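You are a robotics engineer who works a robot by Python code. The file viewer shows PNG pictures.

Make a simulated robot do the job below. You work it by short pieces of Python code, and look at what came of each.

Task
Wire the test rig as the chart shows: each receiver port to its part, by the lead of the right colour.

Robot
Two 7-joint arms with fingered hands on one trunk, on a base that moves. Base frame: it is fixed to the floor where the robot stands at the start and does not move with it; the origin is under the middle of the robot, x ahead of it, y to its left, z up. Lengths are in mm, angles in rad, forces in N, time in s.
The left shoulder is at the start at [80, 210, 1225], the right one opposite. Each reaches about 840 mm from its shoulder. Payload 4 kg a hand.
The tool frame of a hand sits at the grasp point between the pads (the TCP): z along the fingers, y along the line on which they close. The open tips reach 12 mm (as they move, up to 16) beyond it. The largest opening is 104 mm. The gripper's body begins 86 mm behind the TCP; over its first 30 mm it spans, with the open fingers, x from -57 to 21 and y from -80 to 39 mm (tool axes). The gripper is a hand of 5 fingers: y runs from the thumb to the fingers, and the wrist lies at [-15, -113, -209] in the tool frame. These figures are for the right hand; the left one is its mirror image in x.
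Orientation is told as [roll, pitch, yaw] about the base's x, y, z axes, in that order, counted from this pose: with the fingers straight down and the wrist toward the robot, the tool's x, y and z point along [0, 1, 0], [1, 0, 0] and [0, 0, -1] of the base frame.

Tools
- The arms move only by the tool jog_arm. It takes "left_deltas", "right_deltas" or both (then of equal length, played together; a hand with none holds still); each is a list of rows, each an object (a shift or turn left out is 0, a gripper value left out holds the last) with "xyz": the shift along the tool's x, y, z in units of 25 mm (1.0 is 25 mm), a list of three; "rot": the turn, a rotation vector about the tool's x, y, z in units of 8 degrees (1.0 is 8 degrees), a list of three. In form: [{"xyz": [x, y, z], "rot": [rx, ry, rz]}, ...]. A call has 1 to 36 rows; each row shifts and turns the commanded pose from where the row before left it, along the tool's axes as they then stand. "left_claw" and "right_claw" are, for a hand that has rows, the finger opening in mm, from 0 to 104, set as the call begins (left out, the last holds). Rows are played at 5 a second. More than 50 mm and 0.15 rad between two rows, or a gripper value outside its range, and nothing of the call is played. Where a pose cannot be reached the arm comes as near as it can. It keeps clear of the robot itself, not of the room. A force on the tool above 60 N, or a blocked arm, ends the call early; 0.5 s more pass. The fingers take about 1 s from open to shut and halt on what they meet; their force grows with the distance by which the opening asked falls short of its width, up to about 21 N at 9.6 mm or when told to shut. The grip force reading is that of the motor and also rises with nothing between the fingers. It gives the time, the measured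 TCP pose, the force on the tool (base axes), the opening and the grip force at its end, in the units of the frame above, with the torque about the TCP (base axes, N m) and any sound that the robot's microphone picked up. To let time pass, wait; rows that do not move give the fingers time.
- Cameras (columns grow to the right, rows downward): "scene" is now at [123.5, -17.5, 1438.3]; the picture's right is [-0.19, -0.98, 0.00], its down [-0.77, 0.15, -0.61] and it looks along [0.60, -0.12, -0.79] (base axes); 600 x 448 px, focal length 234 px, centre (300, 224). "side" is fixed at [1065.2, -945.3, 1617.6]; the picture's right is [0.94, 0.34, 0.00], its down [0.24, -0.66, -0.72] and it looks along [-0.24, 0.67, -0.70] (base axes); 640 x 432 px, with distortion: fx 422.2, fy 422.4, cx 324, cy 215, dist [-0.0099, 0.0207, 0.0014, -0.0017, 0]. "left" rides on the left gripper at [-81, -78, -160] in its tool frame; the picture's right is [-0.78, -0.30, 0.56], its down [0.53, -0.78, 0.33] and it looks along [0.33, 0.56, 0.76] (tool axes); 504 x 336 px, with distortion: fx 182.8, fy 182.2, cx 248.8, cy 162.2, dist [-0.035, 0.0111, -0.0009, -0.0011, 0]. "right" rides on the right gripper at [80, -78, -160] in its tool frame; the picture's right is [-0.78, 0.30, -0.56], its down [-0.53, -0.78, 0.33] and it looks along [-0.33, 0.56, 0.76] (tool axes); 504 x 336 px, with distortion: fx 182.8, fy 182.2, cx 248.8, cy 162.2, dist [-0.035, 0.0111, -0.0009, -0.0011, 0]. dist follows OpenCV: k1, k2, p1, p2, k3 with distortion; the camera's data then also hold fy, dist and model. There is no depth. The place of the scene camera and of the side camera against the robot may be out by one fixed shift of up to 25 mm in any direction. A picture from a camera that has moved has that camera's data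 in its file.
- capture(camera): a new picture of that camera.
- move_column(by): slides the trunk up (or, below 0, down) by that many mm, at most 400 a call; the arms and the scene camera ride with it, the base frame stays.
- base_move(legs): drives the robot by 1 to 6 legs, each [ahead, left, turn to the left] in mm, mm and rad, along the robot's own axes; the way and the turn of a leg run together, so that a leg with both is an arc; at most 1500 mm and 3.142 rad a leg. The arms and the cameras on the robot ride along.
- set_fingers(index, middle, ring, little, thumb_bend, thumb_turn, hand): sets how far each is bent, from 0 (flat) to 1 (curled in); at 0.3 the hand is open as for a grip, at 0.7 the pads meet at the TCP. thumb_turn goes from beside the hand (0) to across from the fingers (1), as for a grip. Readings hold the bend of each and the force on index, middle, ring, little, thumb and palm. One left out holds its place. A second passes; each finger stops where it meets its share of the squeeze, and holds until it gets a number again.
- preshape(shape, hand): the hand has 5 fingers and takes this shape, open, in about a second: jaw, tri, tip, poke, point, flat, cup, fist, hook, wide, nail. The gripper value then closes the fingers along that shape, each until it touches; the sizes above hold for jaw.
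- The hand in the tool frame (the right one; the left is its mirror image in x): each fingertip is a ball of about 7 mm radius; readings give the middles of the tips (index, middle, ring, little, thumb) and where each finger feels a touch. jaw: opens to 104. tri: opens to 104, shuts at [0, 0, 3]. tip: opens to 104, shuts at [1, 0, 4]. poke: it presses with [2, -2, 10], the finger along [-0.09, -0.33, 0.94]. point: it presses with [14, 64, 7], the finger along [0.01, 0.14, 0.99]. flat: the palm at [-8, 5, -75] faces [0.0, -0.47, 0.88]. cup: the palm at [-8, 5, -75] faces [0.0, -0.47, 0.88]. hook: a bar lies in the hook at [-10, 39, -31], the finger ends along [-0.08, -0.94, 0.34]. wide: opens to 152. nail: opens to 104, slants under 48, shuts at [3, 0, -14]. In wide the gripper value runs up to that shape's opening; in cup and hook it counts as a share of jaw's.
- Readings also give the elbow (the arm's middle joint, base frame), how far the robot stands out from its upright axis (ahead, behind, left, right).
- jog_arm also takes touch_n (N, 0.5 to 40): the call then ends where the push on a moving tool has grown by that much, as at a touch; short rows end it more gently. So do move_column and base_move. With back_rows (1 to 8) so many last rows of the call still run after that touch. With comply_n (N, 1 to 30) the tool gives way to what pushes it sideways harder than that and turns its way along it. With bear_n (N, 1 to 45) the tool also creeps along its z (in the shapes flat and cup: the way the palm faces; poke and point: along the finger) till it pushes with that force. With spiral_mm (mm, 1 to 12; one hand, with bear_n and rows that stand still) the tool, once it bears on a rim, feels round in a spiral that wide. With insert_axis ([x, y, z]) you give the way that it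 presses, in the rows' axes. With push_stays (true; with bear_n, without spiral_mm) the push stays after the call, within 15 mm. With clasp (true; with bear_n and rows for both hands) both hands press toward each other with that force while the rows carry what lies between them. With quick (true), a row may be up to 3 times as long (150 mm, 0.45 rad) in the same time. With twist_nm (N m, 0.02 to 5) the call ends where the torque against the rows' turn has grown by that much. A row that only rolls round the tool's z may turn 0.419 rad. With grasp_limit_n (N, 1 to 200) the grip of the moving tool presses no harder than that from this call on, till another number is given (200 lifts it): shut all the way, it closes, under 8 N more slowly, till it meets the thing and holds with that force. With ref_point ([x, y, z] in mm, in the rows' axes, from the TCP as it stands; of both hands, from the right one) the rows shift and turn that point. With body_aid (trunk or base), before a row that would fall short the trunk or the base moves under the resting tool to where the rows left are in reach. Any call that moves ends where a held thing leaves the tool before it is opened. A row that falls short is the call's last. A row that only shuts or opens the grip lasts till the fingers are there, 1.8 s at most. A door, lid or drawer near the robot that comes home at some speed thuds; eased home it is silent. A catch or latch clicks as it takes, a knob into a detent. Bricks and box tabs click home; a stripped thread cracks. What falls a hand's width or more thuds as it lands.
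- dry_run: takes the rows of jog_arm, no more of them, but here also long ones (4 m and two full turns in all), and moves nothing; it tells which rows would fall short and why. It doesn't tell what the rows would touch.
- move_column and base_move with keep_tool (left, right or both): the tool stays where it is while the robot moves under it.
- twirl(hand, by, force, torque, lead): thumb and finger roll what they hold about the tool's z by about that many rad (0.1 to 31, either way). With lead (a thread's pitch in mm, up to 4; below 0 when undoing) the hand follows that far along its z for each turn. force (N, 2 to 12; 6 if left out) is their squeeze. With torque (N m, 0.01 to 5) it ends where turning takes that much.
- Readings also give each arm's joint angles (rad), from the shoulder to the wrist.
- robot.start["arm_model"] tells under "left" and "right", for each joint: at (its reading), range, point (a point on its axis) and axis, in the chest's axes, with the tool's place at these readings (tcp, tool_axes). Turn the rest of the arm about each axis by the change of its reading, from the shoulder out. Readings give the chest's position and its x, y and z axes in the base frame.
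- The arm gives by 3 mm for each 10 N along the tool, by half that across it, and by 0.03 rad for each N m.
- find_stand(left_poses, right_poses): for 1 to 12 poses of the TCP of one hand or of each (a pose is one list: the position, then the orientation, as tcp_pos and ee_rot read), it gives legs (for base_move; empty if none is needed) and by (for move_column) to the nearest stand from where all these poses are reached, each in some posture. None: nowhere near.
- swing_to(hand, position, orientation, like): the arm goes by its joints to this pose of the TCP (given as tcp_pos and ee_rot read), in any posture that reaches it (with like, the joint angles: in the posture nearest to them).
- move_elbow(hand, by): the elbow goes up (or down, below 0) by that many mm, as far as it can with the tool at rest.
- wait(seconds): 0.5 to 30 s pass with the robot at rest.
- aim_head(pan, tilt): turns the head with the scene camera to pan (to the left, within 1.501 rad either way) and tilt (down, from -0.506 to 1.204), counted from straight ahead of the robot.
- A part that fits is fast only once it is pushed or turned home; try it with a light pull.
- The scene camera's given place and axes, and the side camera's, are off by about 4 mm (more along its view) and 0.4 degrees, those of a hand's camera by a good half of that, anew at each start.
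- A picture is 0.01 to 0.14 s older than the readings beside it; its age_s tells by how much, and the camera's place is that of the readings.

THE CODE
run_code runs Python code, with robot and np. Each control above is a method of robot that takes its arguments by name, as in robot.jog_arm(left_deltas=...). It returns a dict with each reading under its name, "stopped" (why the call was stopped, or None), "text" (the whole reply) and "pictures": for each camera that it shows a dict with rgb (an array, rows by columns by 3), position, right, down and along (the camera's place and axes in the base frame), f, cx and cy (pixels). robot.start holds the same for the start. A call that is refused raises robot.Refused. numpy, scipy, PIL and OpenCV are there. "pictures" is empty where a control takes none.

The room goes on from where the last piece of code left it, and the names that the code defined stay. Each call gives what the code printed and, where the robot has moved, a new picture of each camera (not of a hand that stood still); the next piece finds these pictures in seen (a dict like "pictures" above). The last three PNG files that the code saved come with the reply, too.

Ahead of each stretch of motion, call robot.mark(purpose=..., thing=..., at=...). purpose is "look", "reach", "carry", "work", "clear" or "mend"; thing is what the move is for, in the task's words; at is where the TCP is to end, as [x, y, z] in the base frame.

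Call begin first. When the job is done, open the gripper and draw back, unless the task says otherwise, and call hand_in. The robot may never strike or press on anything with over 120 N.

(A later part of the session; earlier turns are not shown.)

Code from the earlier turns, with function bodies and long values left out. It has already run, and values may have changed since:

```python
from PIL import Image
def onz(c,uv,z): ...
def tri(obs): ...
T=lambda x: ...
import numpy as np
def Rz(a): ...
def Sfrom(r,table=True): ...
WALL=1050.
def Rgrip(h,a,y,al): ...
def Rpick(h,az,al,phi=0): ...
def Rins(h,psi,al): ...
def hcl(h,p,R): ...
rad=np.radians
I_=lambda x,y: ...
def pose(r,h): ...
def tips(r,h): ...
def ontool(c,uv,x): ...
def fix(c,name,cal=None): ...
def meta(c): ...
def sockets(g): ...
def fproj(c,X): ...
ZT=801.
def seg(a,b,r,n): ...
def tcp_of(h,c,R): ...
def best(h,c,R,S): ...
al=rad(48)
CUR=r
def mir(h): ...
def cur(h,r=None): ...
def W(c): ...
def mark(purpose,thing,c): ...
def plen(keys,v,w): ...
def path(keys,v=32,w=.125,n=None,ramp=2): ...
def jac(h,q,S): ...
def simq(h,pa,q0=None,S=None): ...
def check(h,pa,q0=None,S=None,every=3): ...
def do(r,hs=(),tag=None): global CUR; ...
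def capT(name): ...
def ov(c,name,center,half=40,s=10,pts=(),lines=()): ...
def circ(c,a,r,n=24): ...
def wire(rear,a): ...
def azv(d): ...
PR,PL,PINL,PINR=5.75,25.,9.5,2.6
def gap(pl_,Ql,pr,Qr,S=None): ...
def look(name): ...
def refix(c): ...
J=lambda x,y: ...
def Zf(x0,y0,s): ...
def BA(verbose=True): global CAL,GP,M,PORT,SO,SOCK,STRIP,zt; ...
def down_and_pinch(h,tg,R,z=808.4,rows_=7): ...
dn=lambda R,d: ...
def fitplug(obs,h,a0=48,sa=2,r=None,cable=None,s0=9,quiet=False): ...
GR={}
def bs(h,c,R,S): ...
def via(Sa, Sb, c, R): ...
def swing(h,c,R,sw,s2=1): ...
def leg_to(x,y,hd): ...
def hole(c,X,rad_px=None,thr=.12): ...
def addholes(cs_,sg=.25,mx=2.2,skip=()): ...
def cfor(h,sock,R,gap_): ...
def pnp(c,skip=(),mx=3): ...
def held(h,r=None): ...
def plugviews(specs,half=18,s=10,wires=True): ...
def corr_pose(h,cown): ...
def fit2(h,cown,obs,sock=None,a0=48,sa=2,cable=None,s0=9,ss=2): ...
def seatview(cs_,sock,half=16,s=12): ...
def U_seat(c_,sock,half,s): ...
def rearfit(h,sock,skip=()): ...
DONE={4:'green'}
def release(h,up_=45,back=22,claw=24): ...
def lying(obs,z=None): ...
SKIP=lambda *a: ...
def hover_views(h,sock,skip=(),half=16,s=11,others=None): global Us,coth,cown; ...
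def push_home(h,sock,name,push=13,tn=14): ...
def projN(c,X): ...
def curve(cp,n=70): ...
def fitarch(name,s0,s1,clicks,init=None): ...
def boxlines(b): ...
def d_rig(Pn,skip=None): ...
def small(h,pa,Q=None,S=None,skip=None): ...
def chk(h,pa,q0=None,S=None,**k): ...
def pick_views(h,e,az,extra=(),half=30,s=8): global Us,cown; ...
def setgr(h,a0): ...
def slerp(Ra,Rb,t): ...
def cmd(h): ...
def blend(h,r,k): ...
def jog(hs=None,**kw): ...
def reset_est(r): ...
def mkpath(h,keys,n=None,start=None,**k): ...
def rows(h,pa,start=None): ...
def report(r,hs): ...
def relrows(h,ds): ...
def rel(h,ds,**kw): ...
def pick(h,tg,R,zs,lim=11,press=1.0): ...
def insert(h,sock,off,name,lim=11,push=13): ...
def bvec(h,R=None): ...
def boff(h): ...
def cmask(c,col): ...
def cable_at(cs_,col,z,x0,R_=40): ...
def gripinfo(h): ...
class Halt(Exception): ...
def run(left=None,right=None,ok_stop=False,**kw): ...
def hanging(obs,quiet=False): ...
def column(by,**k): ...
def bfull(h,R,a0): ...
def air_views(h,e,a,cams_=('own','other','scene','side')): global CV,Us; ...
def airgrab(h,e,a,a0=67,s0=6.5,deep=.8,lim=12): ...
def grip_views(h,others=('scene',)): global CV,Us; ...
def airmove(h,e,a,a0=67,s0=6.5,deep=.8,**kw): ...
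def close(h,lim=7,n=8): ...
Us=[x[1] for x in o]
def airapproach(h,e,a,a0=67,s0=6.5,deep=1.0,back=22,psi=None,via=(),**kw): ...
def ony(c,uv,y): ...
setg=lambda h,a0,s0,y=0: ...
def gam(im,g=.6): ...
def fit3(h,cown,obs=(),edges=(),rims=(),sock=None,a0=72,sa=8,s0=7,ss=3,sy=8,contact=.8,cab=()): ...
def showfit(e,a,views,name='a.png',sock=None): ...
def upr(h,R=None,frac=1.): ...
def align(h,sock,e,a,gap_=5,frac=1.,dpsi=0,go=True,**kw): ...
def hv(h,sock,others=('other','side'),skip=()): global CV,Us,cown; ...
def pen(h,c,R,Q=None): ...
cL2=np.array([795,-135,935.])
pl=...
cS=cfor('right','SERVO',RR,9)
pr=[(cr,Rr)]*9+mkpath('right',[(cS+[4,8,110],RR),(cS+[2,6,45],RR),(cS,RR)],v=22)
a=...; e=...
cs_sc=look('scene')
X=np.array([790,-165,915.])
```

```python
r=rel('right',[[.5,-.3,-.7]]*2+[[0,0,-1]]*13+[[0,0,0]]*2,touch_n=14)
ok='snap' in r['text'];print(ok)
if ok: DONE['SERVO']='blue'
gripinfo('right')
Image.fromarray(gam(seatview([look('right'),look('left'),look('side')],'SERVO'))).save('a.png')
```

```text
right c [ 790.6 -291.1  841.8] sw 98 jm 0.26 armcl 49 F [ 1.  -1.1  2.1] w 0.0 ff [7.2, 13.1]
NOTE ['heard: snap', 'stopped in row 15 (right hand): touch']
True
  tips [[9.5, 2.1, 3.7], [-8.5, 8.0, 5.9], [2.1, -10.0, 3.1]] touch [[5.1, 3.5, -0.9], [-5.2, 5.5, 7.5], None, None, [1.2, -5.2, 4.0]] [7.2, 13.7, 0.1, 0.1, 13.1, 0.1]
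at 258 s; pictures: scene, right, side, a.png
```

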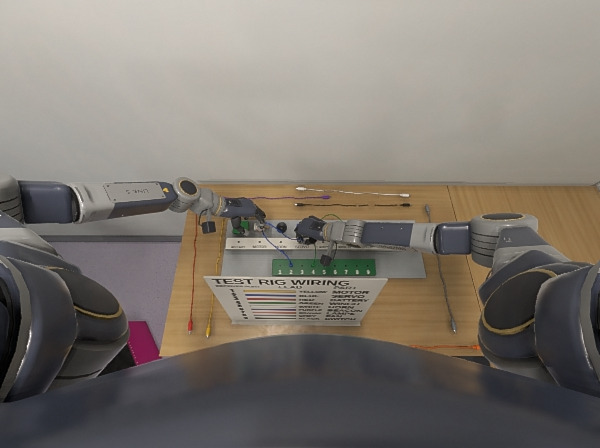

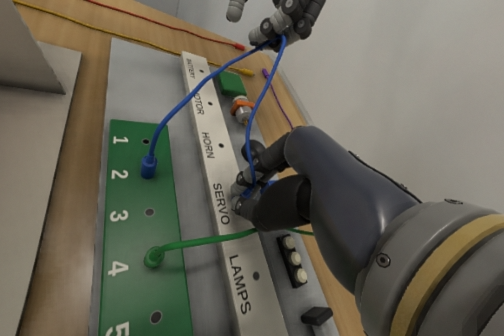

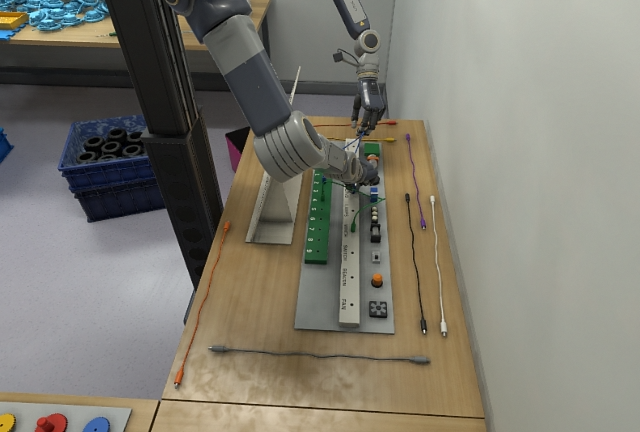

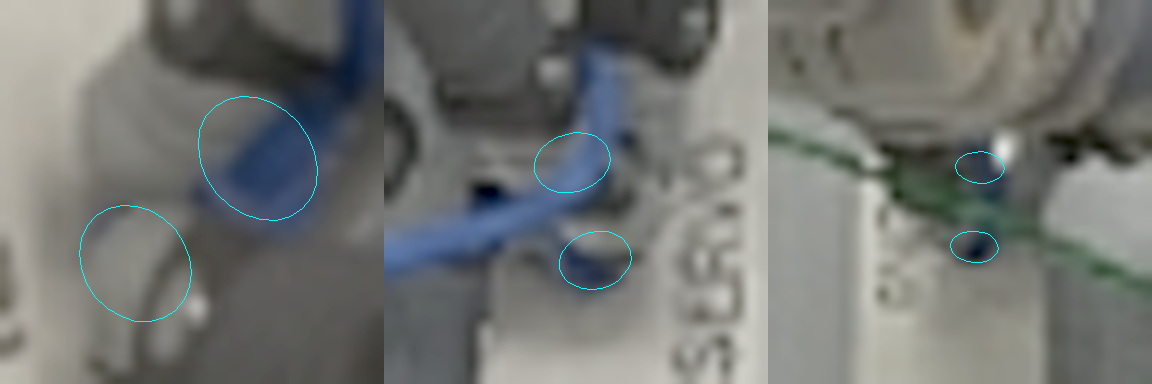

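```python
sd=pnp(look('side'),skip=SKIP('SERVO'));sc=look('scene')
o=[ov(sd,None,X,20,10) for X in ([990,-706,806],[1019,-284,806])]+[ov(sc,None,X,20,10) for X in ([990,-706,806],[1019,-284,806])]
Us=[x[1] for x in o];Image.fromarray(np.hstack([x[0] for x in o])).save('a.png')
S=Sfrom(CUR);print(S[0])
def Sz(dz,dx=0,dy=0,S=None):
    S=S or Sfrom(CUR);return (S[0]+[dx,dy,dz],S[1])
cr,Rr=cur('right');b=bvec('right');Rp=Rpick('right',rad(-92),al)
for dz in (-80,-110,-140):
    cT=np.array([990,-702,830.-dz])
    pr=[(cr,Rr)]*3+mkpath('right',[(cr-b*14+[0,0,6],Rr),(cr-b*24+[0,0,34],Rr),(np.array([840,-345,1000.]),Rr),(np.array([930,-560,1010.]),slerp(Rr,Rp,.55)),(cT,Rp)],start=(cr,Rr),v=30)
    print(dz);Q=chk('right',pr);Q2=chk('right',[(cT+[0,0,dz],Rp),(cT+[0,0,dz-24],Rp)],q0=Q[-1],S=Sz(dz))
```

```text
side holes 10 shift [-0.5  1.2 -0.4] [ 0.6 -0.5 -0.1] rms 0.07
[ 436.95 -283.17 1436.4 ]
-80
right n 25 armcl 51 handcl 14 jm 0.17 err 0.0 sw [102, 115, 100, 91, 91] qend [ 0.72  0.93 -2.08  0.88 -0.03 -0.99  1.08]
  rig 12@0 table 51 {'green': '-14@4'}
right n 2 armcl 99 handcl 14 jm 0.49 err 0.0 sw [92] qend [ 0.66  0.88 -2.07  0.76 -0.06 -0.94  1.13]
  rig 43@1 table 4 {}
-110
right n 25 armcl 51 handcl 14 jm 0.18 err 0.0 sw [102, 115, 101, 91, 91] qend [ 0.77  1.   -2.09  1.02  0.01 -1.05  1.04]
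  rig 12@0 table 51 {'green': '-14@4'}
right n 2 armcl 98 handcl 14 jm 0.47 err 0.0 sw [92] qend [ 0.73  0.95 -2.09  0.91 -0.02 -1.    1.08]
  rig 43@1 table 4 {}
-140
right n 25 armcl 51 handcl 14 jm 0.18 err 0.0 sw [102, 114, 102, 92, 92] qend [ 0.81  1.07 -2.09  1.13  0.05 -1.11  1.  ]
  rig 12@0 table 51 {'green': '-13@4'}
right n 2 armcl 98 handcl 14 jm 0.46 err 0.0 sw [92] qend [ 0.78  1.02 -2.1   1.04  0.02 -1.06  1.04]
  rig 43@1 table 4 {}
at 258 s; pictures: a.png
```

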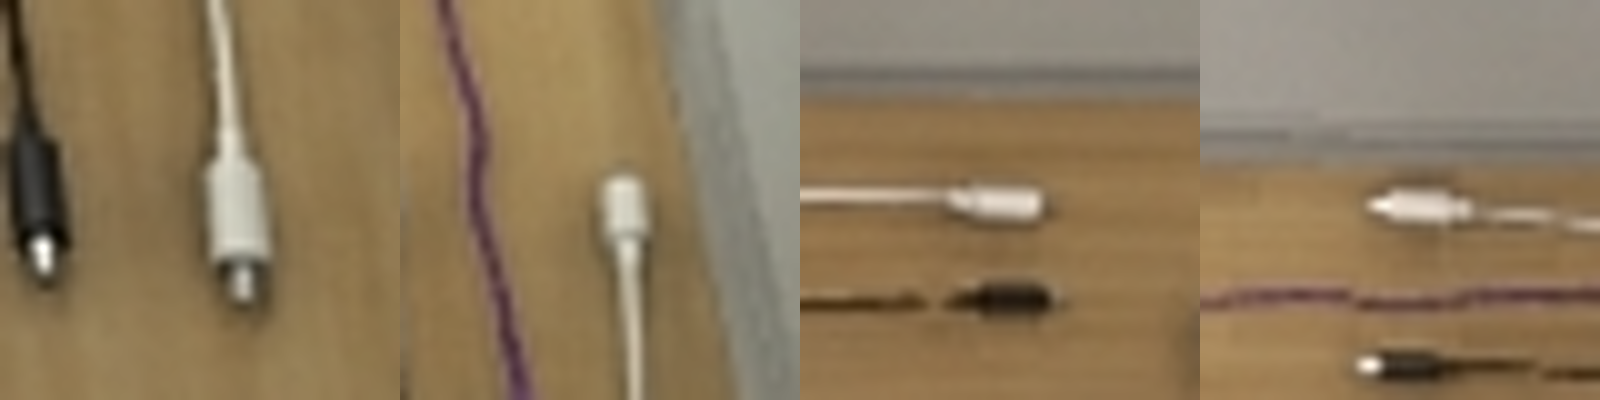

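```python
eW,azW=lying([(sd,Us[0](233,178),Us[0](241,262))],806.3)
print(T(onz(sc,Us[2](175,203),806.3)),T(onz(sc,Us[2](243,205),806.3)))
Rp=Rpick('right',rad(azW),al);cW=eW+azv(azW)*7.5
for ph in (0,-4,-8):
    Rp=Rpick('right',rad(azW),al,rad(ph));print(ph,hcl('right',tcp_of('right',cW+[0,0,2],Rp),Rp))
print(WALL,ZT)
```

```text
rear [ 996.2 -696.   806.3] az -95.2 res [ 0.3 -2.1 -0.3  2.  -0. ]
[ 993.74 -694.28  806.3 ] [ 992.96 -721.48  806.3 ]
0 6.438603480158918
-4 8.479781264441954
-8 10.059754347382295
1050.0 801.0
at 258 s; pictures: none, as the robot has not moved
```

```python
cr,Rr=cur('right');b=bvec('right');Rp=Rpick('right',rad(-93),al,rad(-4))
c1=np.array([850,-375,1010.])
pr=[(cr,Rr)]*3+mkpath('right',[(cr-b*14+[0,0,6],Rr),(cr-b*24+[0,0,34],Rr),(np.array([828,-325,950.]),Rr),(c1,slerp(Rr,Rp,.15))],start=(cr,Rr),v=24)
cl,Rl=cmd('left');RLw=Rins('left',rad(62),rad(78));cLw=np.array([925,-170,1030.])
pl=[(cl,Rl)]*4+mkpath('left',[(cl+[2,12,14],Rl),(cl+[25,15,70],Rl),(cLw,RLw)],v=24)
Qr=chk('right',pr);Ql=chk('left',pl);print(gap(pl,Ql,pr,Qr))
mark('clear','blue lead',c1)
r=run(left=pl,right=pr,right_claw=27)
```

```text
right n 14 armcl 51 handcl 35 jm 0.22 err 0.0 sw [98, 102, 105, 106, 97] qend [ 0.93  1.23 -2.2   1.79  0.61 -0.42  0.61]
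  rig 12@0 table 51 {'green': '-10@5'}
left n 15 armcl 83 handcl 46 jm 0.19 err 0.0 sw [104, 104, 108, 112, 115] qend [ 0.63  1.46 -2.21  1.27 -0.6   0.56  2.1 ]
  rig 106@0 table 139 {}
101
left c [ 925.1 -170.7 1028.7] sw 117 jm 0.33 armcl 88 F [-0.2  0.4  0.3] w 28.8 ff [0.1, 0.0]
right c [ 849.7 -375.2 1009.7] sw 97 jm 0.37 armcl 126 F [0.1 0.4 0.1] w 29.2 ff [0.1, 0.0]
  err {'left': [0.1, -0.7, -1.3], 'right': [-0.3, -0.2, -0.3]}
at 262 s; pictures: scene, right, left, side
```

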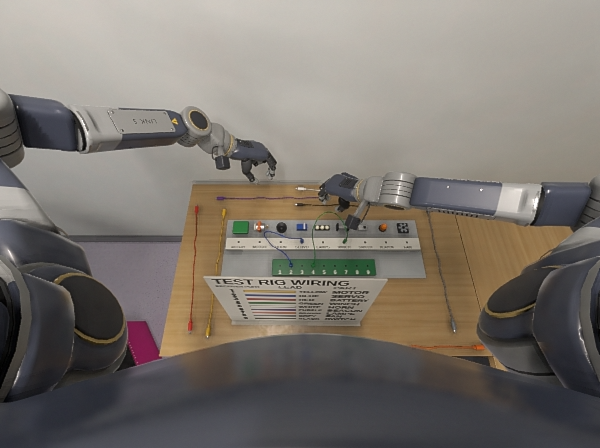

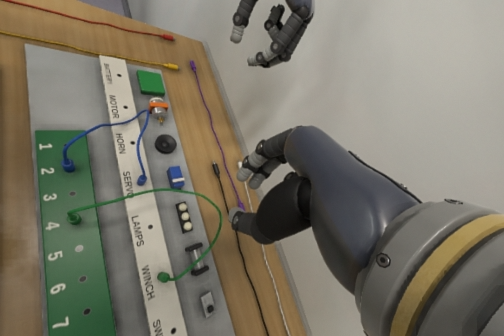

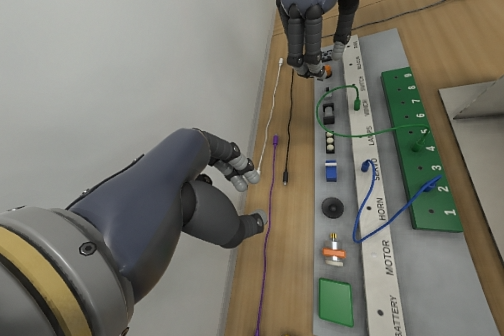

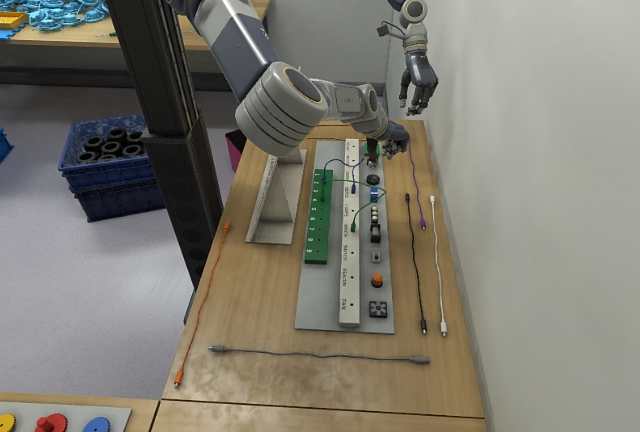

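```python
cr_,cl_,sd,sc=look('right'),look('left'),look('side'),look('scene')
fitarch('blue',2,'SERVO',[(cr_,np.array([(67,150),(80,135),(100,126),(125,122),(143,112),(149,112),(146,128),(139,145),(140,165)])),(cl_,np.array([(428,186),(410,204),(385,225),(362,240),(354,238),(358,215),(368,195),(374,178),(371,163)])),(sd,np.array([(325,168),(328,161),(345,162),(360,162),(365,157),(357,163),(352,173),(353,183)]))],init=[50,100,80])
fitarch('green',4,'WINCH',[(cr_,np.array([(76,210),(105,203),(135,195),(170,189),(205,197),(221,217),(214,240),(195,262),(175,278)])),(cl_,np.array([(425,130),(400,128),(365,135),(335,134),(319,120),(320,100),(335,89),(352,86),(357,95)])),(sd,np.array([(322,185),(335,180),(360,184),(385,192),(372,201),(357,212),(353,222)]))],init=[80,20,90])
eW=np.array([995,-695,806.3]);azW=-93;cW=eW+azv(azW)*7.5
mark('reach','white lead',cW)
r=do(robot.preshape(shape='tip',hand='right'),[])
cr,Rr=cmd('right');cT=np.array([cW[0]-3,cW[1],830+85.])
pr=mkpath('right',[(np.array([925,-555,1000.]),slerp(Rr,Rp,.55)),(cT+[-8,10,25],Rp),(cT,Rp)],v=32)
Q=chk('right',pr)
r=run(right=pr,right_claw=24)
r=column(-85)
pick_views('right',eW,azW,[look('side')])
```

```text
blue rms px 1.8 [[713, -245, 877], [736, -221, 883], [767, -192, 852], [794, -169, 832], [818, -157, 839], [838, -160, 864], [825, -178, 883], [798, -221, 886]]
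green rms px 1.9 [[719, -329, 882], [770, -328, 899], [837, -332, 885], [869, -356, 892], [870, -385, 913], [865, -401, 920], [842, -421, 916], [810, -439, 901]]
right n 15 armcl 116 handcl 13 jm 0.38 err 0.0 sw [91, 85, 83, 83, 84] qend [ 0.76  0.88 -2.    0.91 -0.18 -1.03  1.11]
  rig 122@14 table 115 {}
right c [ 988.2 -704.6  913.3] sw 84 jm 0.55 armcl 122 F [ 1.3  0.4 -0.7] w 21.1 ff [0.0, 0.1]
  err {'right': [-3.5, -2.1, -1.7]}
left c [ 925.  -171.7  946.9] sw 115 jm 0.35 armcl 87 F [ 0.4 -0.2 -0.7] w 28.8 ff [0.0, 0.0]
right c [ 989.3 -702.6  830.5] sw 84 jm 0.55 armcl 114 F [ 0.2 -0.6 -0.4] w 21.1 ff [0.0, 0.0]
trunk [ 437.4 -285.  1353.3]
[[0.1, 18.5, 3.7], [-0.3, -20.8, 3.6]]
at 268 s; pictures: scene, right, left, side, a.png
```

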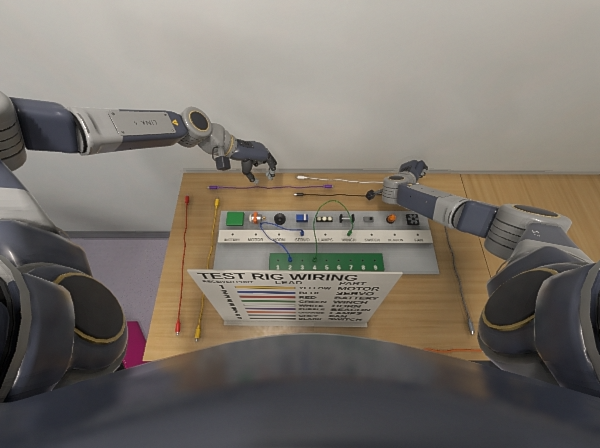

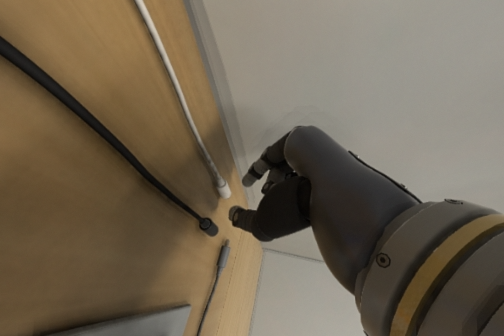

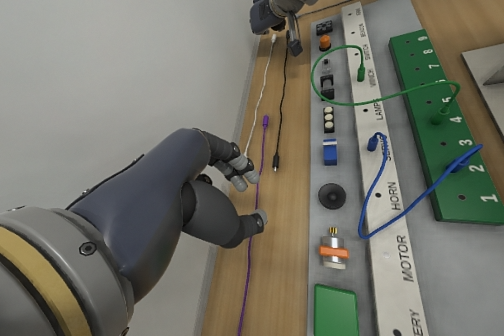

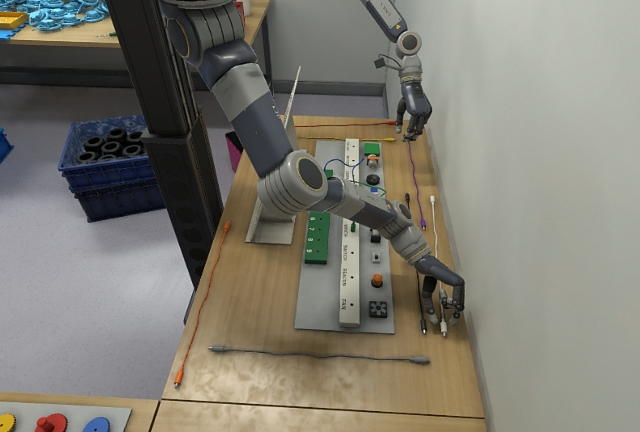

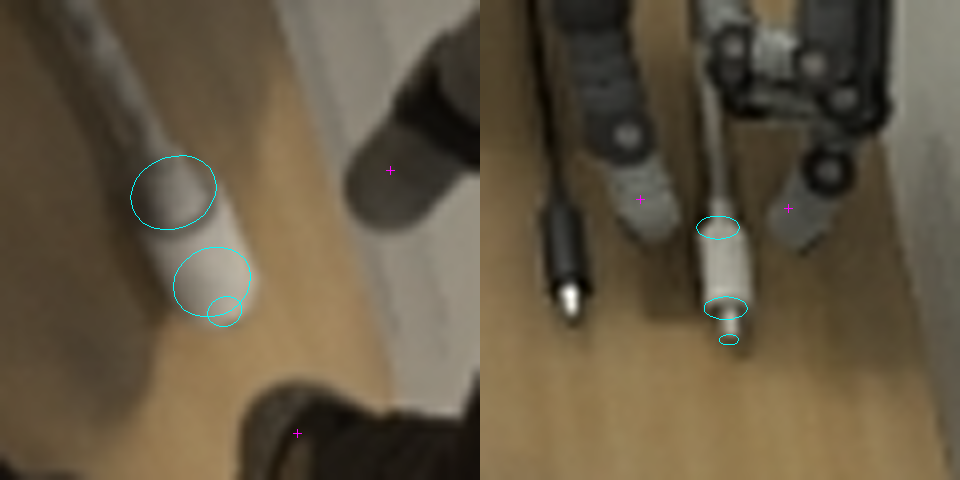

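```python
sd=pnp(look('side'),skip=SKIP(8,9))
eW,azW=lying([(cown,Us[0](174,196),Us[0](215,289))],806.3)
lying([(sd,Us[1](241,231),Us[1](248,308))],806.3)
cW=eW+azv(azW)*7.5;print(cW)
r=pick('right',cW[:2],Rp,ZT,lim=11)
setgr('right',48);grip_views('right',('side',))
```

```text
side holes 7 shift [-0.3  1.3 -0.3] [ 0.6 -0.3 -0.9] rms 0.06
rear [ 995.  -696.4  806.3] az -94.1 res [ 0.5  0.2 -0.7 -0.2  0.1]
rear [ 995.6 -695.4  806.3] az -94.0 res [ 0.1 -0.6 -0.1  0.5 -0. ]
[ 994.43 -703.84  806.35]
NOTE ['stopped in row 10 (right hand): touch']
touch True dz 7.9 dxy [ 0.7 -0.8] [0.1, 0.1, 0.0, 0.1, 0.6, 0.0]
right c [ 994.3 -704.   809.5] sw 85 jm 0.58 armcl 93 F [0.1 0.3 2.3] w 6.5 ff [5.5, 5.7]
  tips [[1.4, 9.7, 4.0], [-8.6, -2.3, -57.4], [-1.7, -12.7, 2.5]] touch [[0.4, 4.6, 3.9], None, None, None, [0.2, -7.6, 4.7]] [5.5, 0.1, 0.0, 0.0, 5.7, 0.1]
  tip z [8.15 9.93]
at 273 s; pictures: scene, right, side, a.png
```

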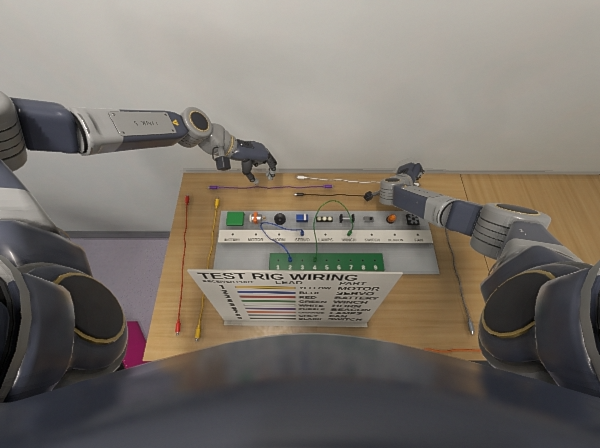

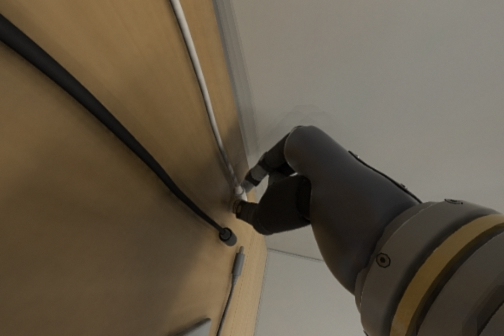

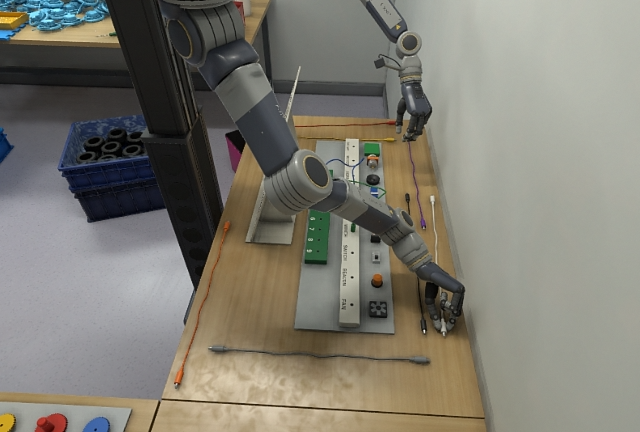

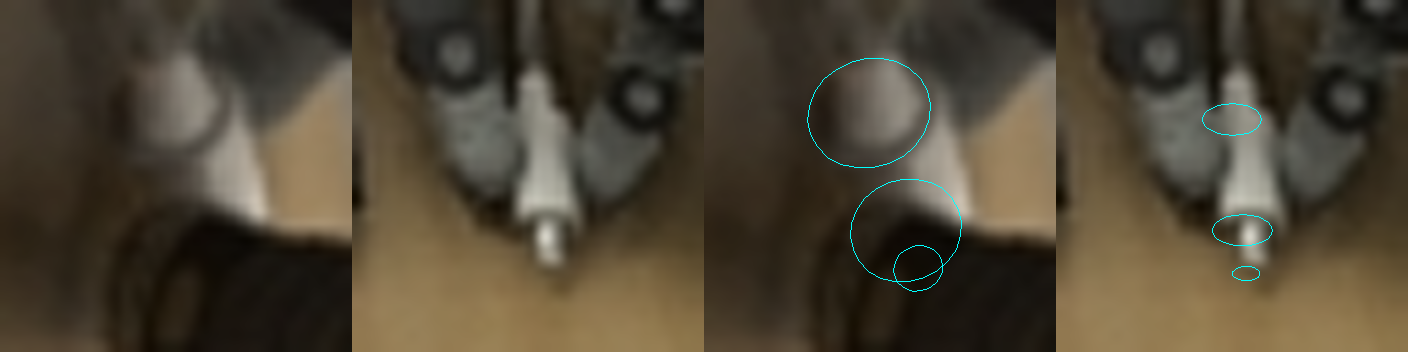

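```python
cr,Rr=cmd('right');ql=np.array(CUR['left_joint angles'])
for yaw,end in ((0,(925,-420,1165)),(25,(940,-390,1165)),(50,(960,-360,1165))):
    R2=Rz(rad(yaw))@Rr
    p1=mkpath('right',[(cr+[-2,2,25],Rr),(np.array([985,-610,965.]),Rr),(np.array([975,-480,1075.]),slerp(Rr,R2,.4))],v=25)
    print('yaw',yaw);Q1=chk('right',p1)
    st=(p1[-1][0]+[0,0,110],p1[-1][1]);p2=mkpath('right',[(np.array(end,float),R2)],start=st,v=15);Q2=chk('right',p2,q0=Q1[-1],S=Sz(110))
    RG=Rins('left',rad(60),rad(78));cg=np.array(end,float)-Rz(rad(yaw))@[0,-65,0];cg[2]=828
    cl,Rl=cmd('left');pl=mkpath('left',[(cg+[20,30,10],RG),(cg,RG)],start=(cl+[0,0,110],Rl));Ql=chk('left',pl,S=Sz(110));print('gap',gap(pl,Ql,p2[-1:],Q2[-1:],Sz(110)),cg)
```

```text
yaw 0
right n 17 armcl 98 handcl 10 jm 0.1 err 0.0 sw [84, 83, 83, 83, 83, 82] qend [ 0.37  1.14 -1.61  1.53  0.14 -1.91  0.82]
  rig 48@0 table 15 {}
right n 8 armcl 137 handcl 31 jm -0.01 err 0.0 sw [83, 84, 101] qend [ 0.17  1.25 -1.8   1.54  0.4  -2.02  1.14]
  rig 334@7 table 365 {}
left n 12 armcl 60 handcl 26 jm 0.01 err 13.4 sw [112, 109, 110, 114] qend [-0.33  0.79 -1.75  0.04 -0.38  0.61  1.71]
  rig 49@11 table 33 {}
gap 25 [ 925. -355.  828.]
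yaw 25
right n 17 armcl 98 handcl 10 jm 0.22 err 0.0 sw [84, 83, 83, 83, 84, 84] qend [ 0.47  1.15 -1.68  1.66  0.11 -1.79  0.76]
  rig 48@0 table 15 {}
right n 9 armcl 163 handcl 36 jm 0.22 err 0.0 sw [86, 90, 93] qend [ 0.33  1.1  -1.77  1.74  0.05 -1.77  0.78]
  rig 336@8 table 365 {}
left n 12 armcl 71 handcl 39 jm 0.01 err 0.9 sw [112, 108, 107, 111] qend [-0.25  0.78 -1.76  0.1  -0.4   0.6   1.67]
  rig 39@11 table 33 {}
gap 49 [ 912.53 -331.09  828.  ]
yaw 50
right n 17 armcl 98 handcl 10 jm 0.36 err 0.0 sw [84, 83, 83, 84, 85, 86] qend [ 0.59  1.17 -1.76  1.77  0.09 -1.64  0.7 ]
  rig 48@0 table 15 {}
right n 11 armcl 183 handcl 41 jm 0.37 err 0.0 sw [87, 91, 94, 96] qend [ 0.51  1.18 -1.89  1.85  0.01 -1.33  0.62]
  rig 337@10 table 365 {}
left n 11 armcl 73 handcl 41 jm 0.1 err 0.0 sw [113, 108, 106, 109] qend [-0.15  0.78 -1.8   0.2  -0.44  0.57  1.68]
  rig 37@10 table 33 {}
gap 109 [ 910.21 -318.22  828.  ]
at 273 s; pictures: none, as the robot has not moved
```

```python
R2=Rz(rad(60))@Rr;end=np.array([968,-305,1185.])
p1=mkpath('right',[(cr+[-2,2,25],Rr),(np.array([985,-610,965.]),Rr),(np.array([980,-460,1105.]),slerp(Rr,R2,.45))],v=22)
Q1=chk('right',p1)
st=(p1[-1][0]+[0,0,75],p1[-1][1]);p2=mkpath('right',[(end,R2)],start=st,v=11);Q2=chk('right',p2,q0=Q1[-1],S=Sz(75))
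cl,Rl=cmd('left');g=gap([(cl+[0,0,75],Rl)],[ql],p2,Q2,Sz(75));print(g)
assert g>30
mark('carry','white lead',end)
r=run(right=p1);gripinfo('right')
r=column(75)
r=run(right=mkpath('right',[(end,R2)],v=10,ramp=3));gripinfo('right')
```

```text
right n 20 armcl 98 handcl 10 jm 0.37 err 0.0 sw [83, 83, 83, 85, 86] qend [ 0.59  1.24 -1.72  1.84  0.15 -1.6   0.62]
  rig 48@0 table 14 {}
right n 17 armcl 189 handcl 40 jm 0.42 err 0.0 sw [86, 88, 89, 90, 92, 92] qend [ 0.42  1.28 -1.74  1.87  0.19 -1.26  0.46]
  rig 354@5 table 380 {}
99
right c [ 979.  -460.9 1104.7] sw 85 jm 0.39 armcl 171 F [ 0.1 -0.3 -0.5] w 5.9 ff [4.2, 4.1]
  err {'right': [-1.0, -0.9, -0.3]}
  tips [[1.4, 9.7, 4.0], [-8.6, -2.3, -57.4], [0.3, -11.9, 3.3]] touch [[0.9, 5.0, 5.3], None, None, None, [0.8, -7.0, 4.3]] [4.2, 0.0, 0.0, 0.0, 4.1, 0.1]
left c [ 925.8 -171.1 1019.7] sw 115 jm 0.35 armcl 86 F [-0.4 -0.3  0.6] w 28.8 ff [0.0, 0.0]
right c [ 978.9 -461.2 1179.5] sw 86 jm 0.4 armcl 191 F [-0.1  0.3  0.4] w 6.0 ff [4.5, 4.4]
trunk [ 438.2 -284.4 1428.4]
right c [ 965.7 -305.4 1186. ] sw 91 jm 0.68 armcl 211 F [ 0.6  0.  -0.5] w 6.0 ff [4.4, 4.4]
  err {'right': [-2.3, -0.4, 1.0]}
  tips [[1.1, 9.1, 3.7], [-8.6, -2.3, -57.4], [-0.8, -12.7, 2.8]] touch [[1.2, 4.4, 4.8], None, None, None, [1.0, -7.5, 4.7]] [4.4, 0.0, 0.0, 0.0, 4.4, 0.0]
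at 284 s; pictures: scene, right, left, side
```

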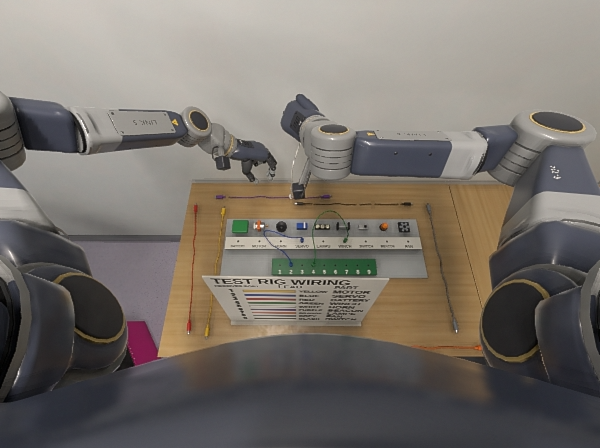

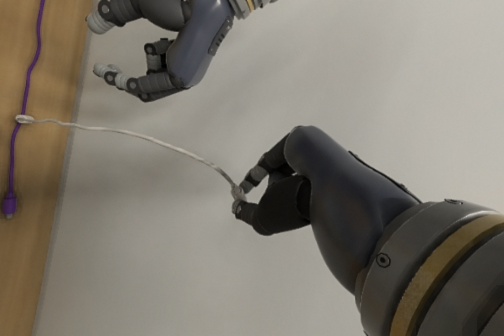

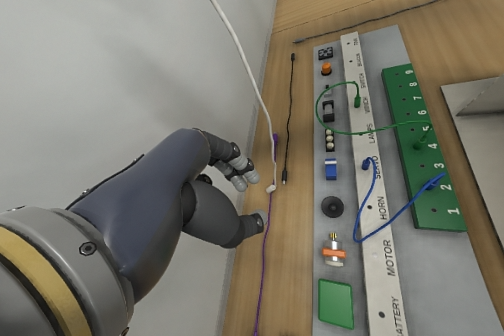

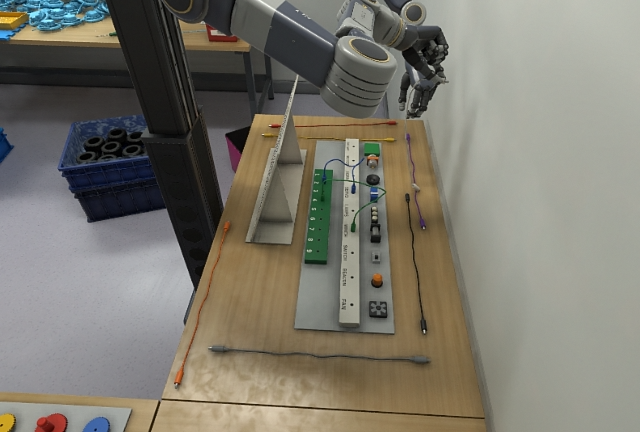

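```python
CV=[look(n) for n in ('left','right','side','scene')]
X,rs_=tri([(CV[0],(271,188)),(CV[1],(24,120)),(CV[2],(417,188))]);X=T(X);print(X,rs_)
o=[ov(c_,None,X,16,12) for c_ in CV];Us=[x[1] for x in o];Image.fromarray(np.hstack([x[0] for x in o])).save('a.png')
cc,R=cur('right');e,a=GR['right'];e,a=cc+R@e,R@a
Image.fromarray(np.hstack([gam(ov(c_,None,e+a*10,hf,s_,lines=wire(e,a))[0]) for c_,hf,s_ in ((CV[1],20,10),(CV[2],20,10),(CV[3],20,10))])).save('b.png')
```

```text
[ 979.53 -248.44  811.65] [1.7, 1.4, 3.1]
at 284 s; pictures: a.png, b.png
```

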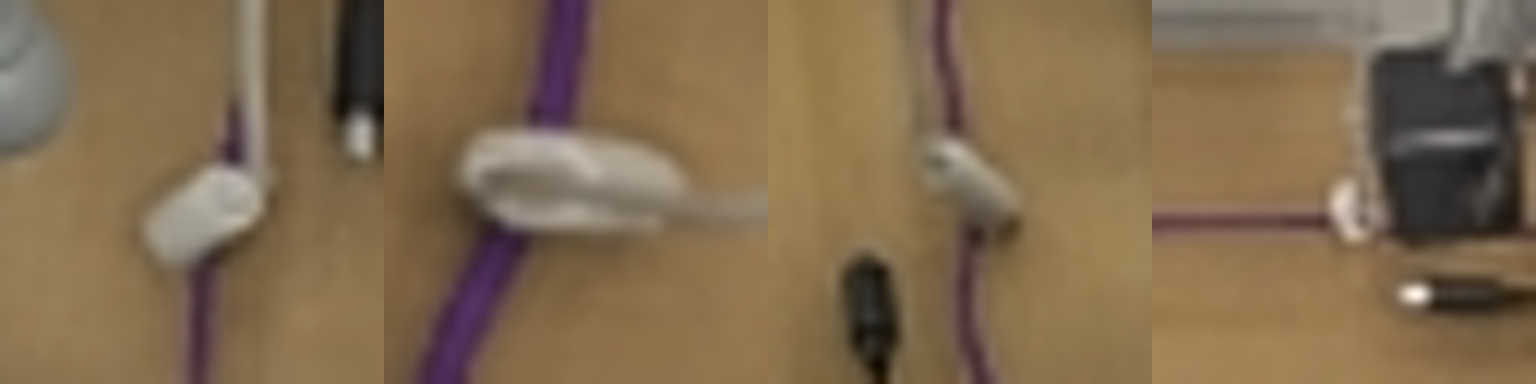

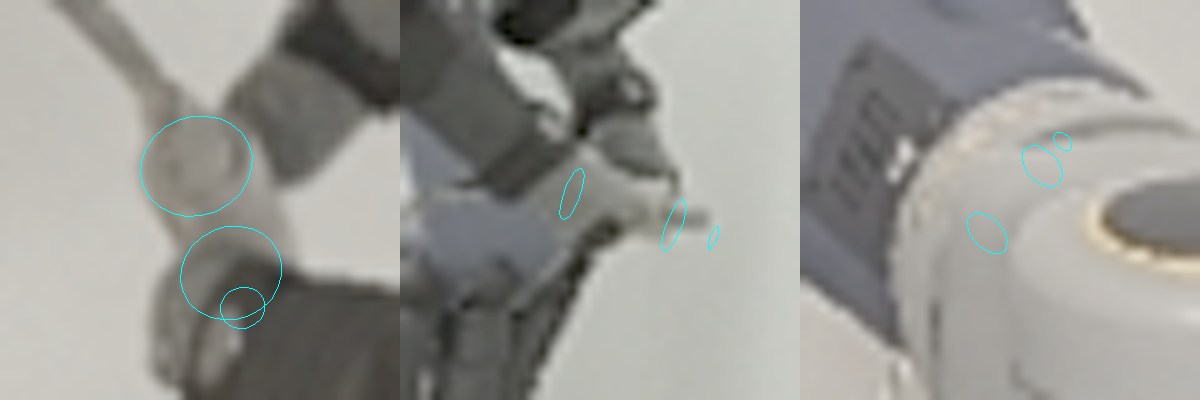

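```python
cr,Rr=cmd('right');end=np.array([950,-297,1222.])
pa=mkpath('right',[(cr+[0,2,22],Rr),(end,Rr)],v=5,ramp=2);chk('right',pa)
mark('carry','white lead',end)
r=run(right=pa)
def trk(X,names=('left','right','side'),half=24,s=8,n=2):
    global CV,Us
    rows_=[]
    for k in range(n):
        CV=[look(n_) for n_ in names];o=[ov(c_,None,X,half,s,pts=[X]) for c_ in CV];Us=[x[1] for x in o];rows_.append(np.hstack([x[0] for x in o]))
    Image.fromarray(np.vstack(rows_)).save('a.png')
trk([945,-255,835],half=32,s=6)
```

```text
right n 12 armcl 213 handcl 67 jm 0.62 err 0.0 sw [90, 89, 89, 88] qend [ 0.38  1.33 -1.65  1.95  0.27 -1.37  0.42]
  rig 359@0 table 387 {}
right c [ 950.3 -297.4 1222.2] sw 88 jm 0.61 armcl 215 F [ 0.2  0.8 -0.4] w 6.0 ff [4.4, 4.1]
  err {'right': [0.3, -0.4, 0.2]}
at 288 s; pictures: scene, right, side, a.png
```

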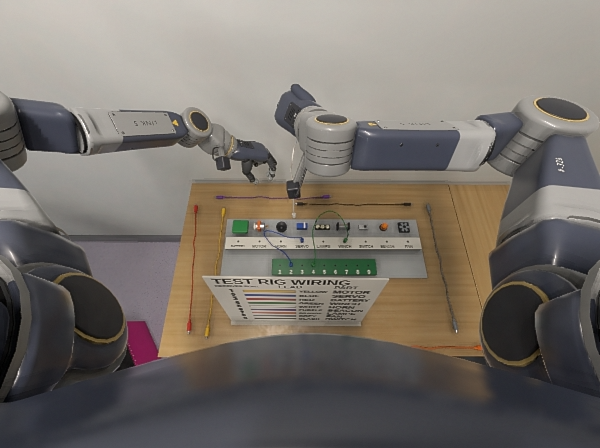

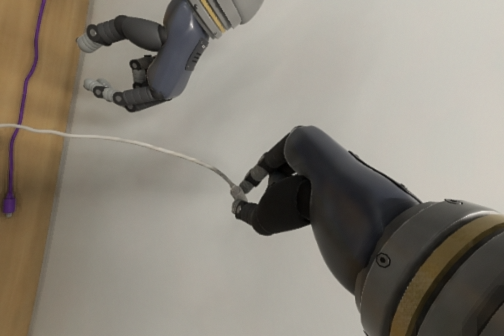

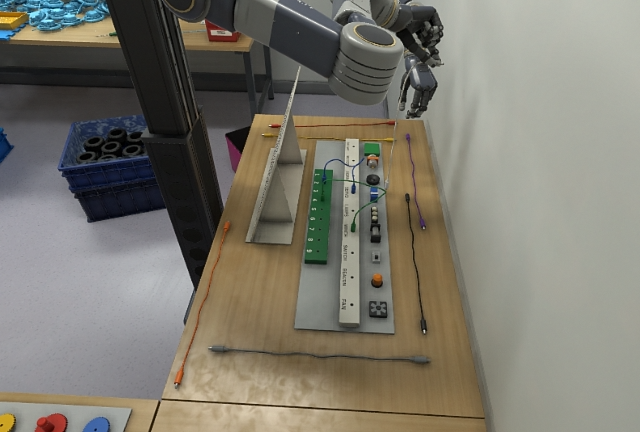

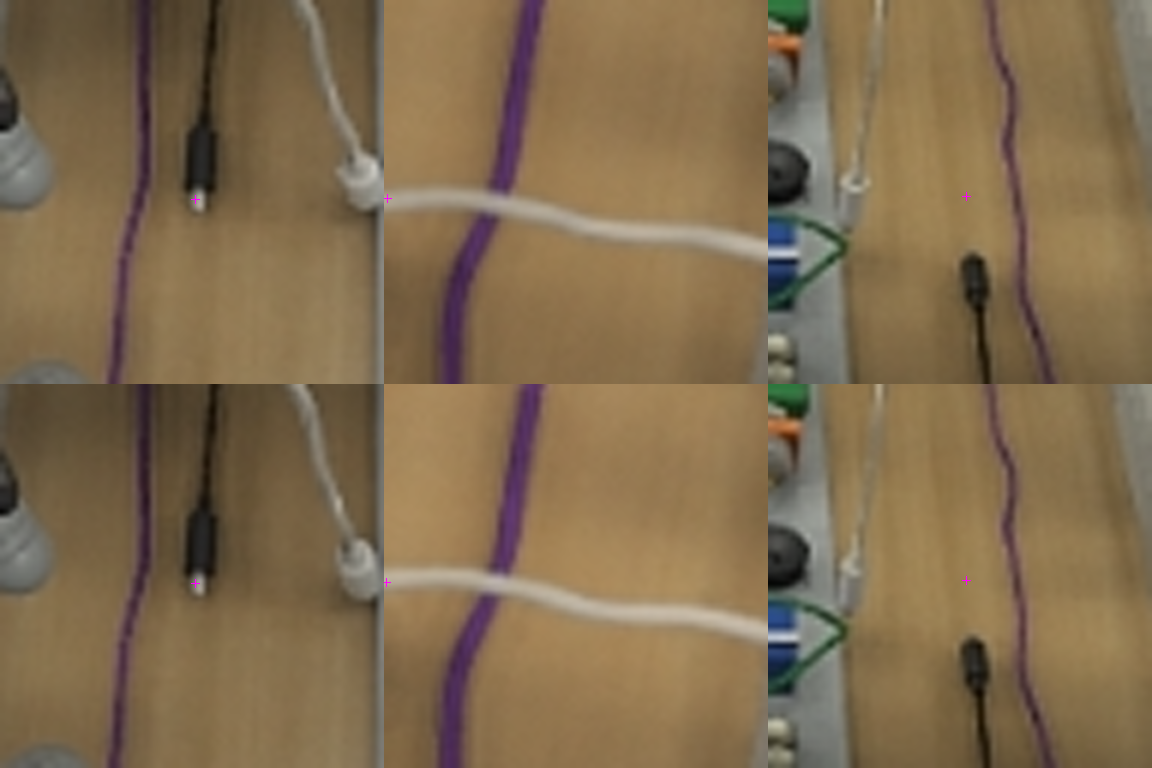

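```python
trk([890,-258,845],names=('left','side','scene'),half=14,s=12,n=3)
```

```text
at 288 s; pictures: a.png
```

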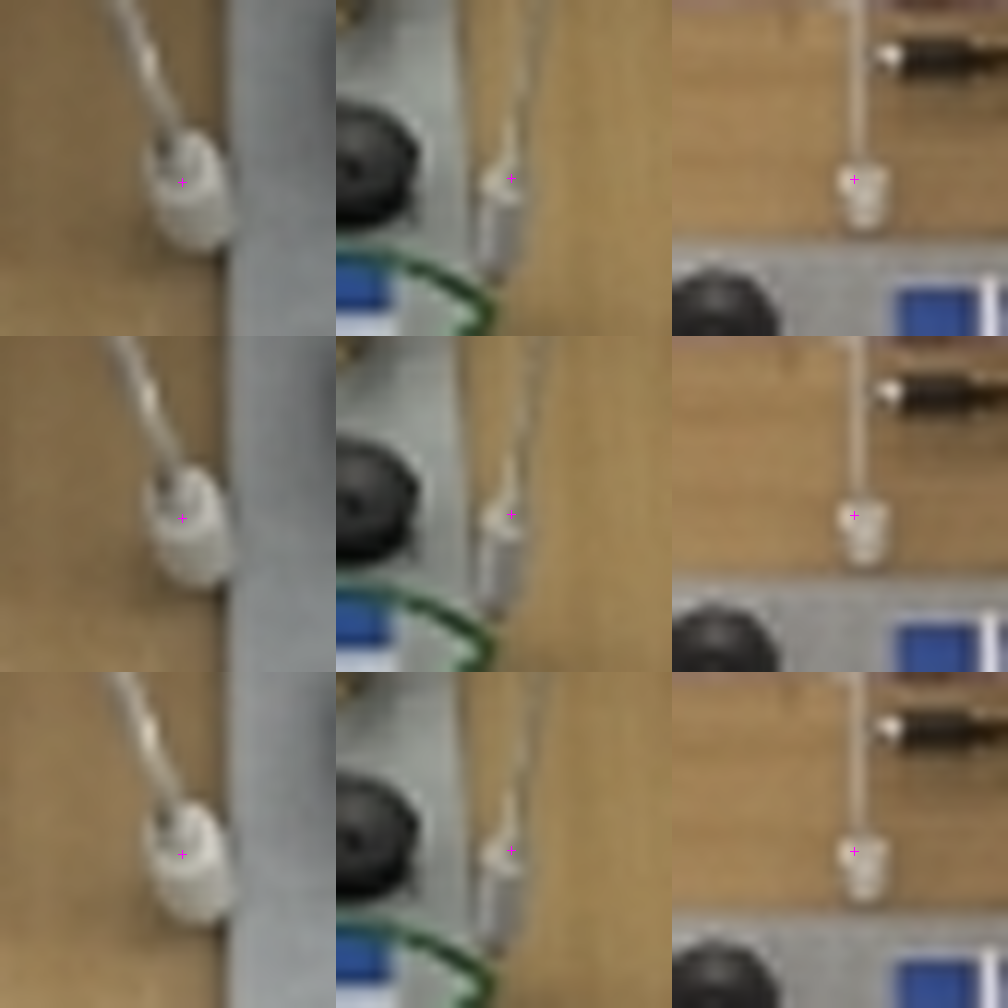

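```python
e,a=hanging([(CV[0],Us[0](181,165),Us[0](203,220),.4),(CV[1],Us[1](169,185),Us[1](161,252),.4),(CV[2],Us[2](189,181),Us[2](192,211),.4)])
print('tip',e+a*(PL+PINL))
for ps in (50,65,80):
    y=Rins('left',rad(ps),0)[:,1];R2=Rgrip('left',a,y,rad(76));b=bfull('left',R2,76);tg=e+a*6.5
    pa=mkpath('left',[(tg-b*40+[0,10,70],R2),(tg-b*22+[0,0,3],R2),(tg,R2)],v=20);Q=chk('left',pa);print(ps,gap(pa,Q,[cur('right')],[np.array(CUR['right_joint angles'])]))
```

```text
rear [ 889.4 -260.6  846.4] a [-0.01  0.03 -1.  ] res [ 0.8 -0.2 -0.   0.3  1.  -0.9  0.   1.1  0.3 -0.5 -0.5  0.2 -0.   0. ]
tip [ 889.06 -259.51  811.94]
left n 13 armcl 85 handcl 46 jm 0.26 err 0.0 sw [115, 119, 119, 113, 115] qend [ 0.34  0.98 -2.23  0.89 -0.61  0.23  2.13]
  rig 35@12 table 44 {}
50 114
left n 13 armcl 66 handcl 42 jm 0.35 err 0.0 sw [115, 115, 114, 110, 111] qend [ 0.27  0.95 -2.12  0.71 -0.6   0.52  1.87]
  rig 37@12 table 44 {}
65 109
left n 14 armcl 28 handcl 34 jm 0.26 err 0.0 sw [114, 113, 113, 112, 112] qend [ 0.12  0.94 -2.04  0.47 -0.57  0.81  1.64]
  rig 33@13 table 44 {}
80 98
at 288 s; pictures: none, as the robot has not moved
```

```python
y=Rins('left',rad(58),0)[:,1];R2=Rgrip('left',a,y,rad(76));b=bfull('left',R2,76);tg=e+a*6.5
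mark('reach','white lead',tg)
r=airapproach('left',e,a,a0=76,psi=58,via=[(tg-b*42+[0,10,65],R2)])
air_views('left',e,a,('own','scene','side'));print(np.array(CUR['left_fingertips'])[[0,1,4]])
```

```text
left n 16 armcl 82 handcl 44 jm 0.32 err 0.0 sw [115, 116, 115, 112, 111, 113] qend [ 0.31  0.96 -2.17  0.81 -0.61  0.38  1.99]
  rig 36@15 table 44 {}
  gap 114
left c [ 887.7 -261.7  840. ] sw 114 jm 0.38 armcl 119 F [-0.5  0.4  0.8] w 28.8 ff [0.0, 0.0]
  err {'left': [-0.5, -1.2, 0.1]}
[[ -8.9  19.9   3.6]
 [  8.4  20.9   3. ]
 [  0.5 -20.8   2.7]]
at 292 s; pictures: scene, left, side, a.png
```

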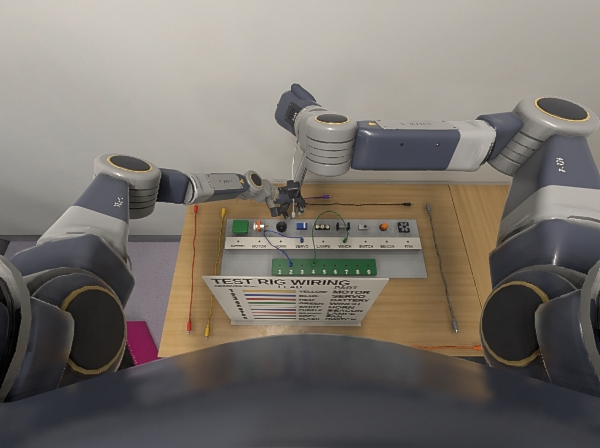

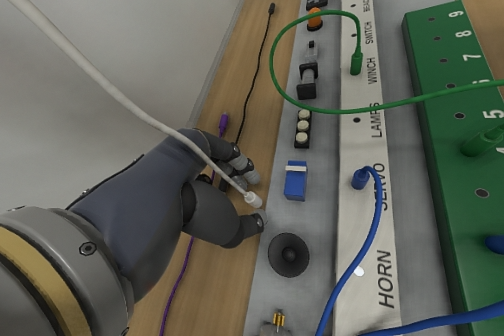

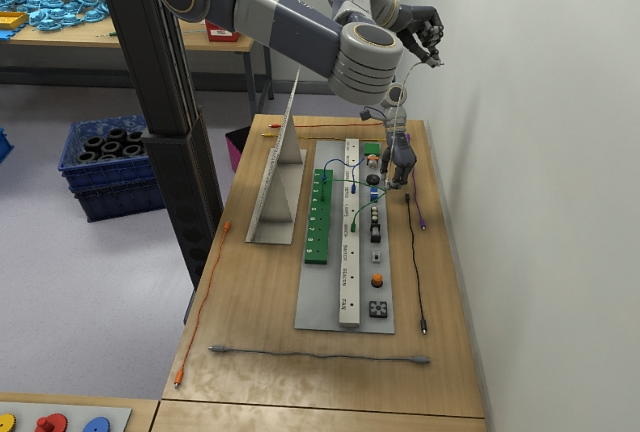

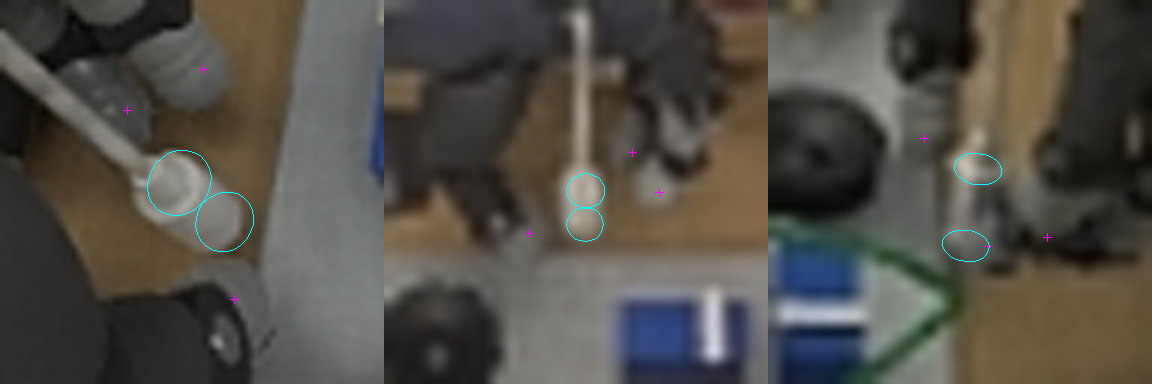

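```python
CV[0]=pnp(CV[0],skip=SKIP());
def intool(h,e,a,cown=None):
    cc,R=corr_pose(h,cown) if cown is not None else cur(h);p=tcp_of(h,cc,R);et,at=R.T@(e-p),R.T@a;s=(3.5-et[2])/at[2]
    print('  axis at fingertip level: xy',(et+at*s)[:2].round(1),'s %.1f'%s,'alpha %.0f ay %.0f'%(np.degrees(np.arctan2(at[2],-at[0]*mir(h)[0])),np.degrees(np.arcsin(at[1]))))
    return et+at*s,s
e2,a2=hanging([(CV[0],Us[0](167,187),Us[0](212,222),.3),(CV[1],Us[1](199,188),None,.6),(CV[2],Us[2](207,166),None,.6)])
q,s_=intool('left',e2,a2,CV[0])
```

```text
left holes 4 shift [ 0.  -0.  -2.5] [-3.3  0.4  1.6] rms 0.12
rear [ 890.2 -259.5  846.9] a [ 0.01 -0.   -1.  ] res [ 0.2 -0.   0.   0.  -0.2 -0.   0.8 -0.2  0.  -0. ]
  axis at fingertip level: xy [ 3.3 -1.1] s 10.0 alpha 76 ay 2
at 292 s; pictures: none, as the robot has not moved
```

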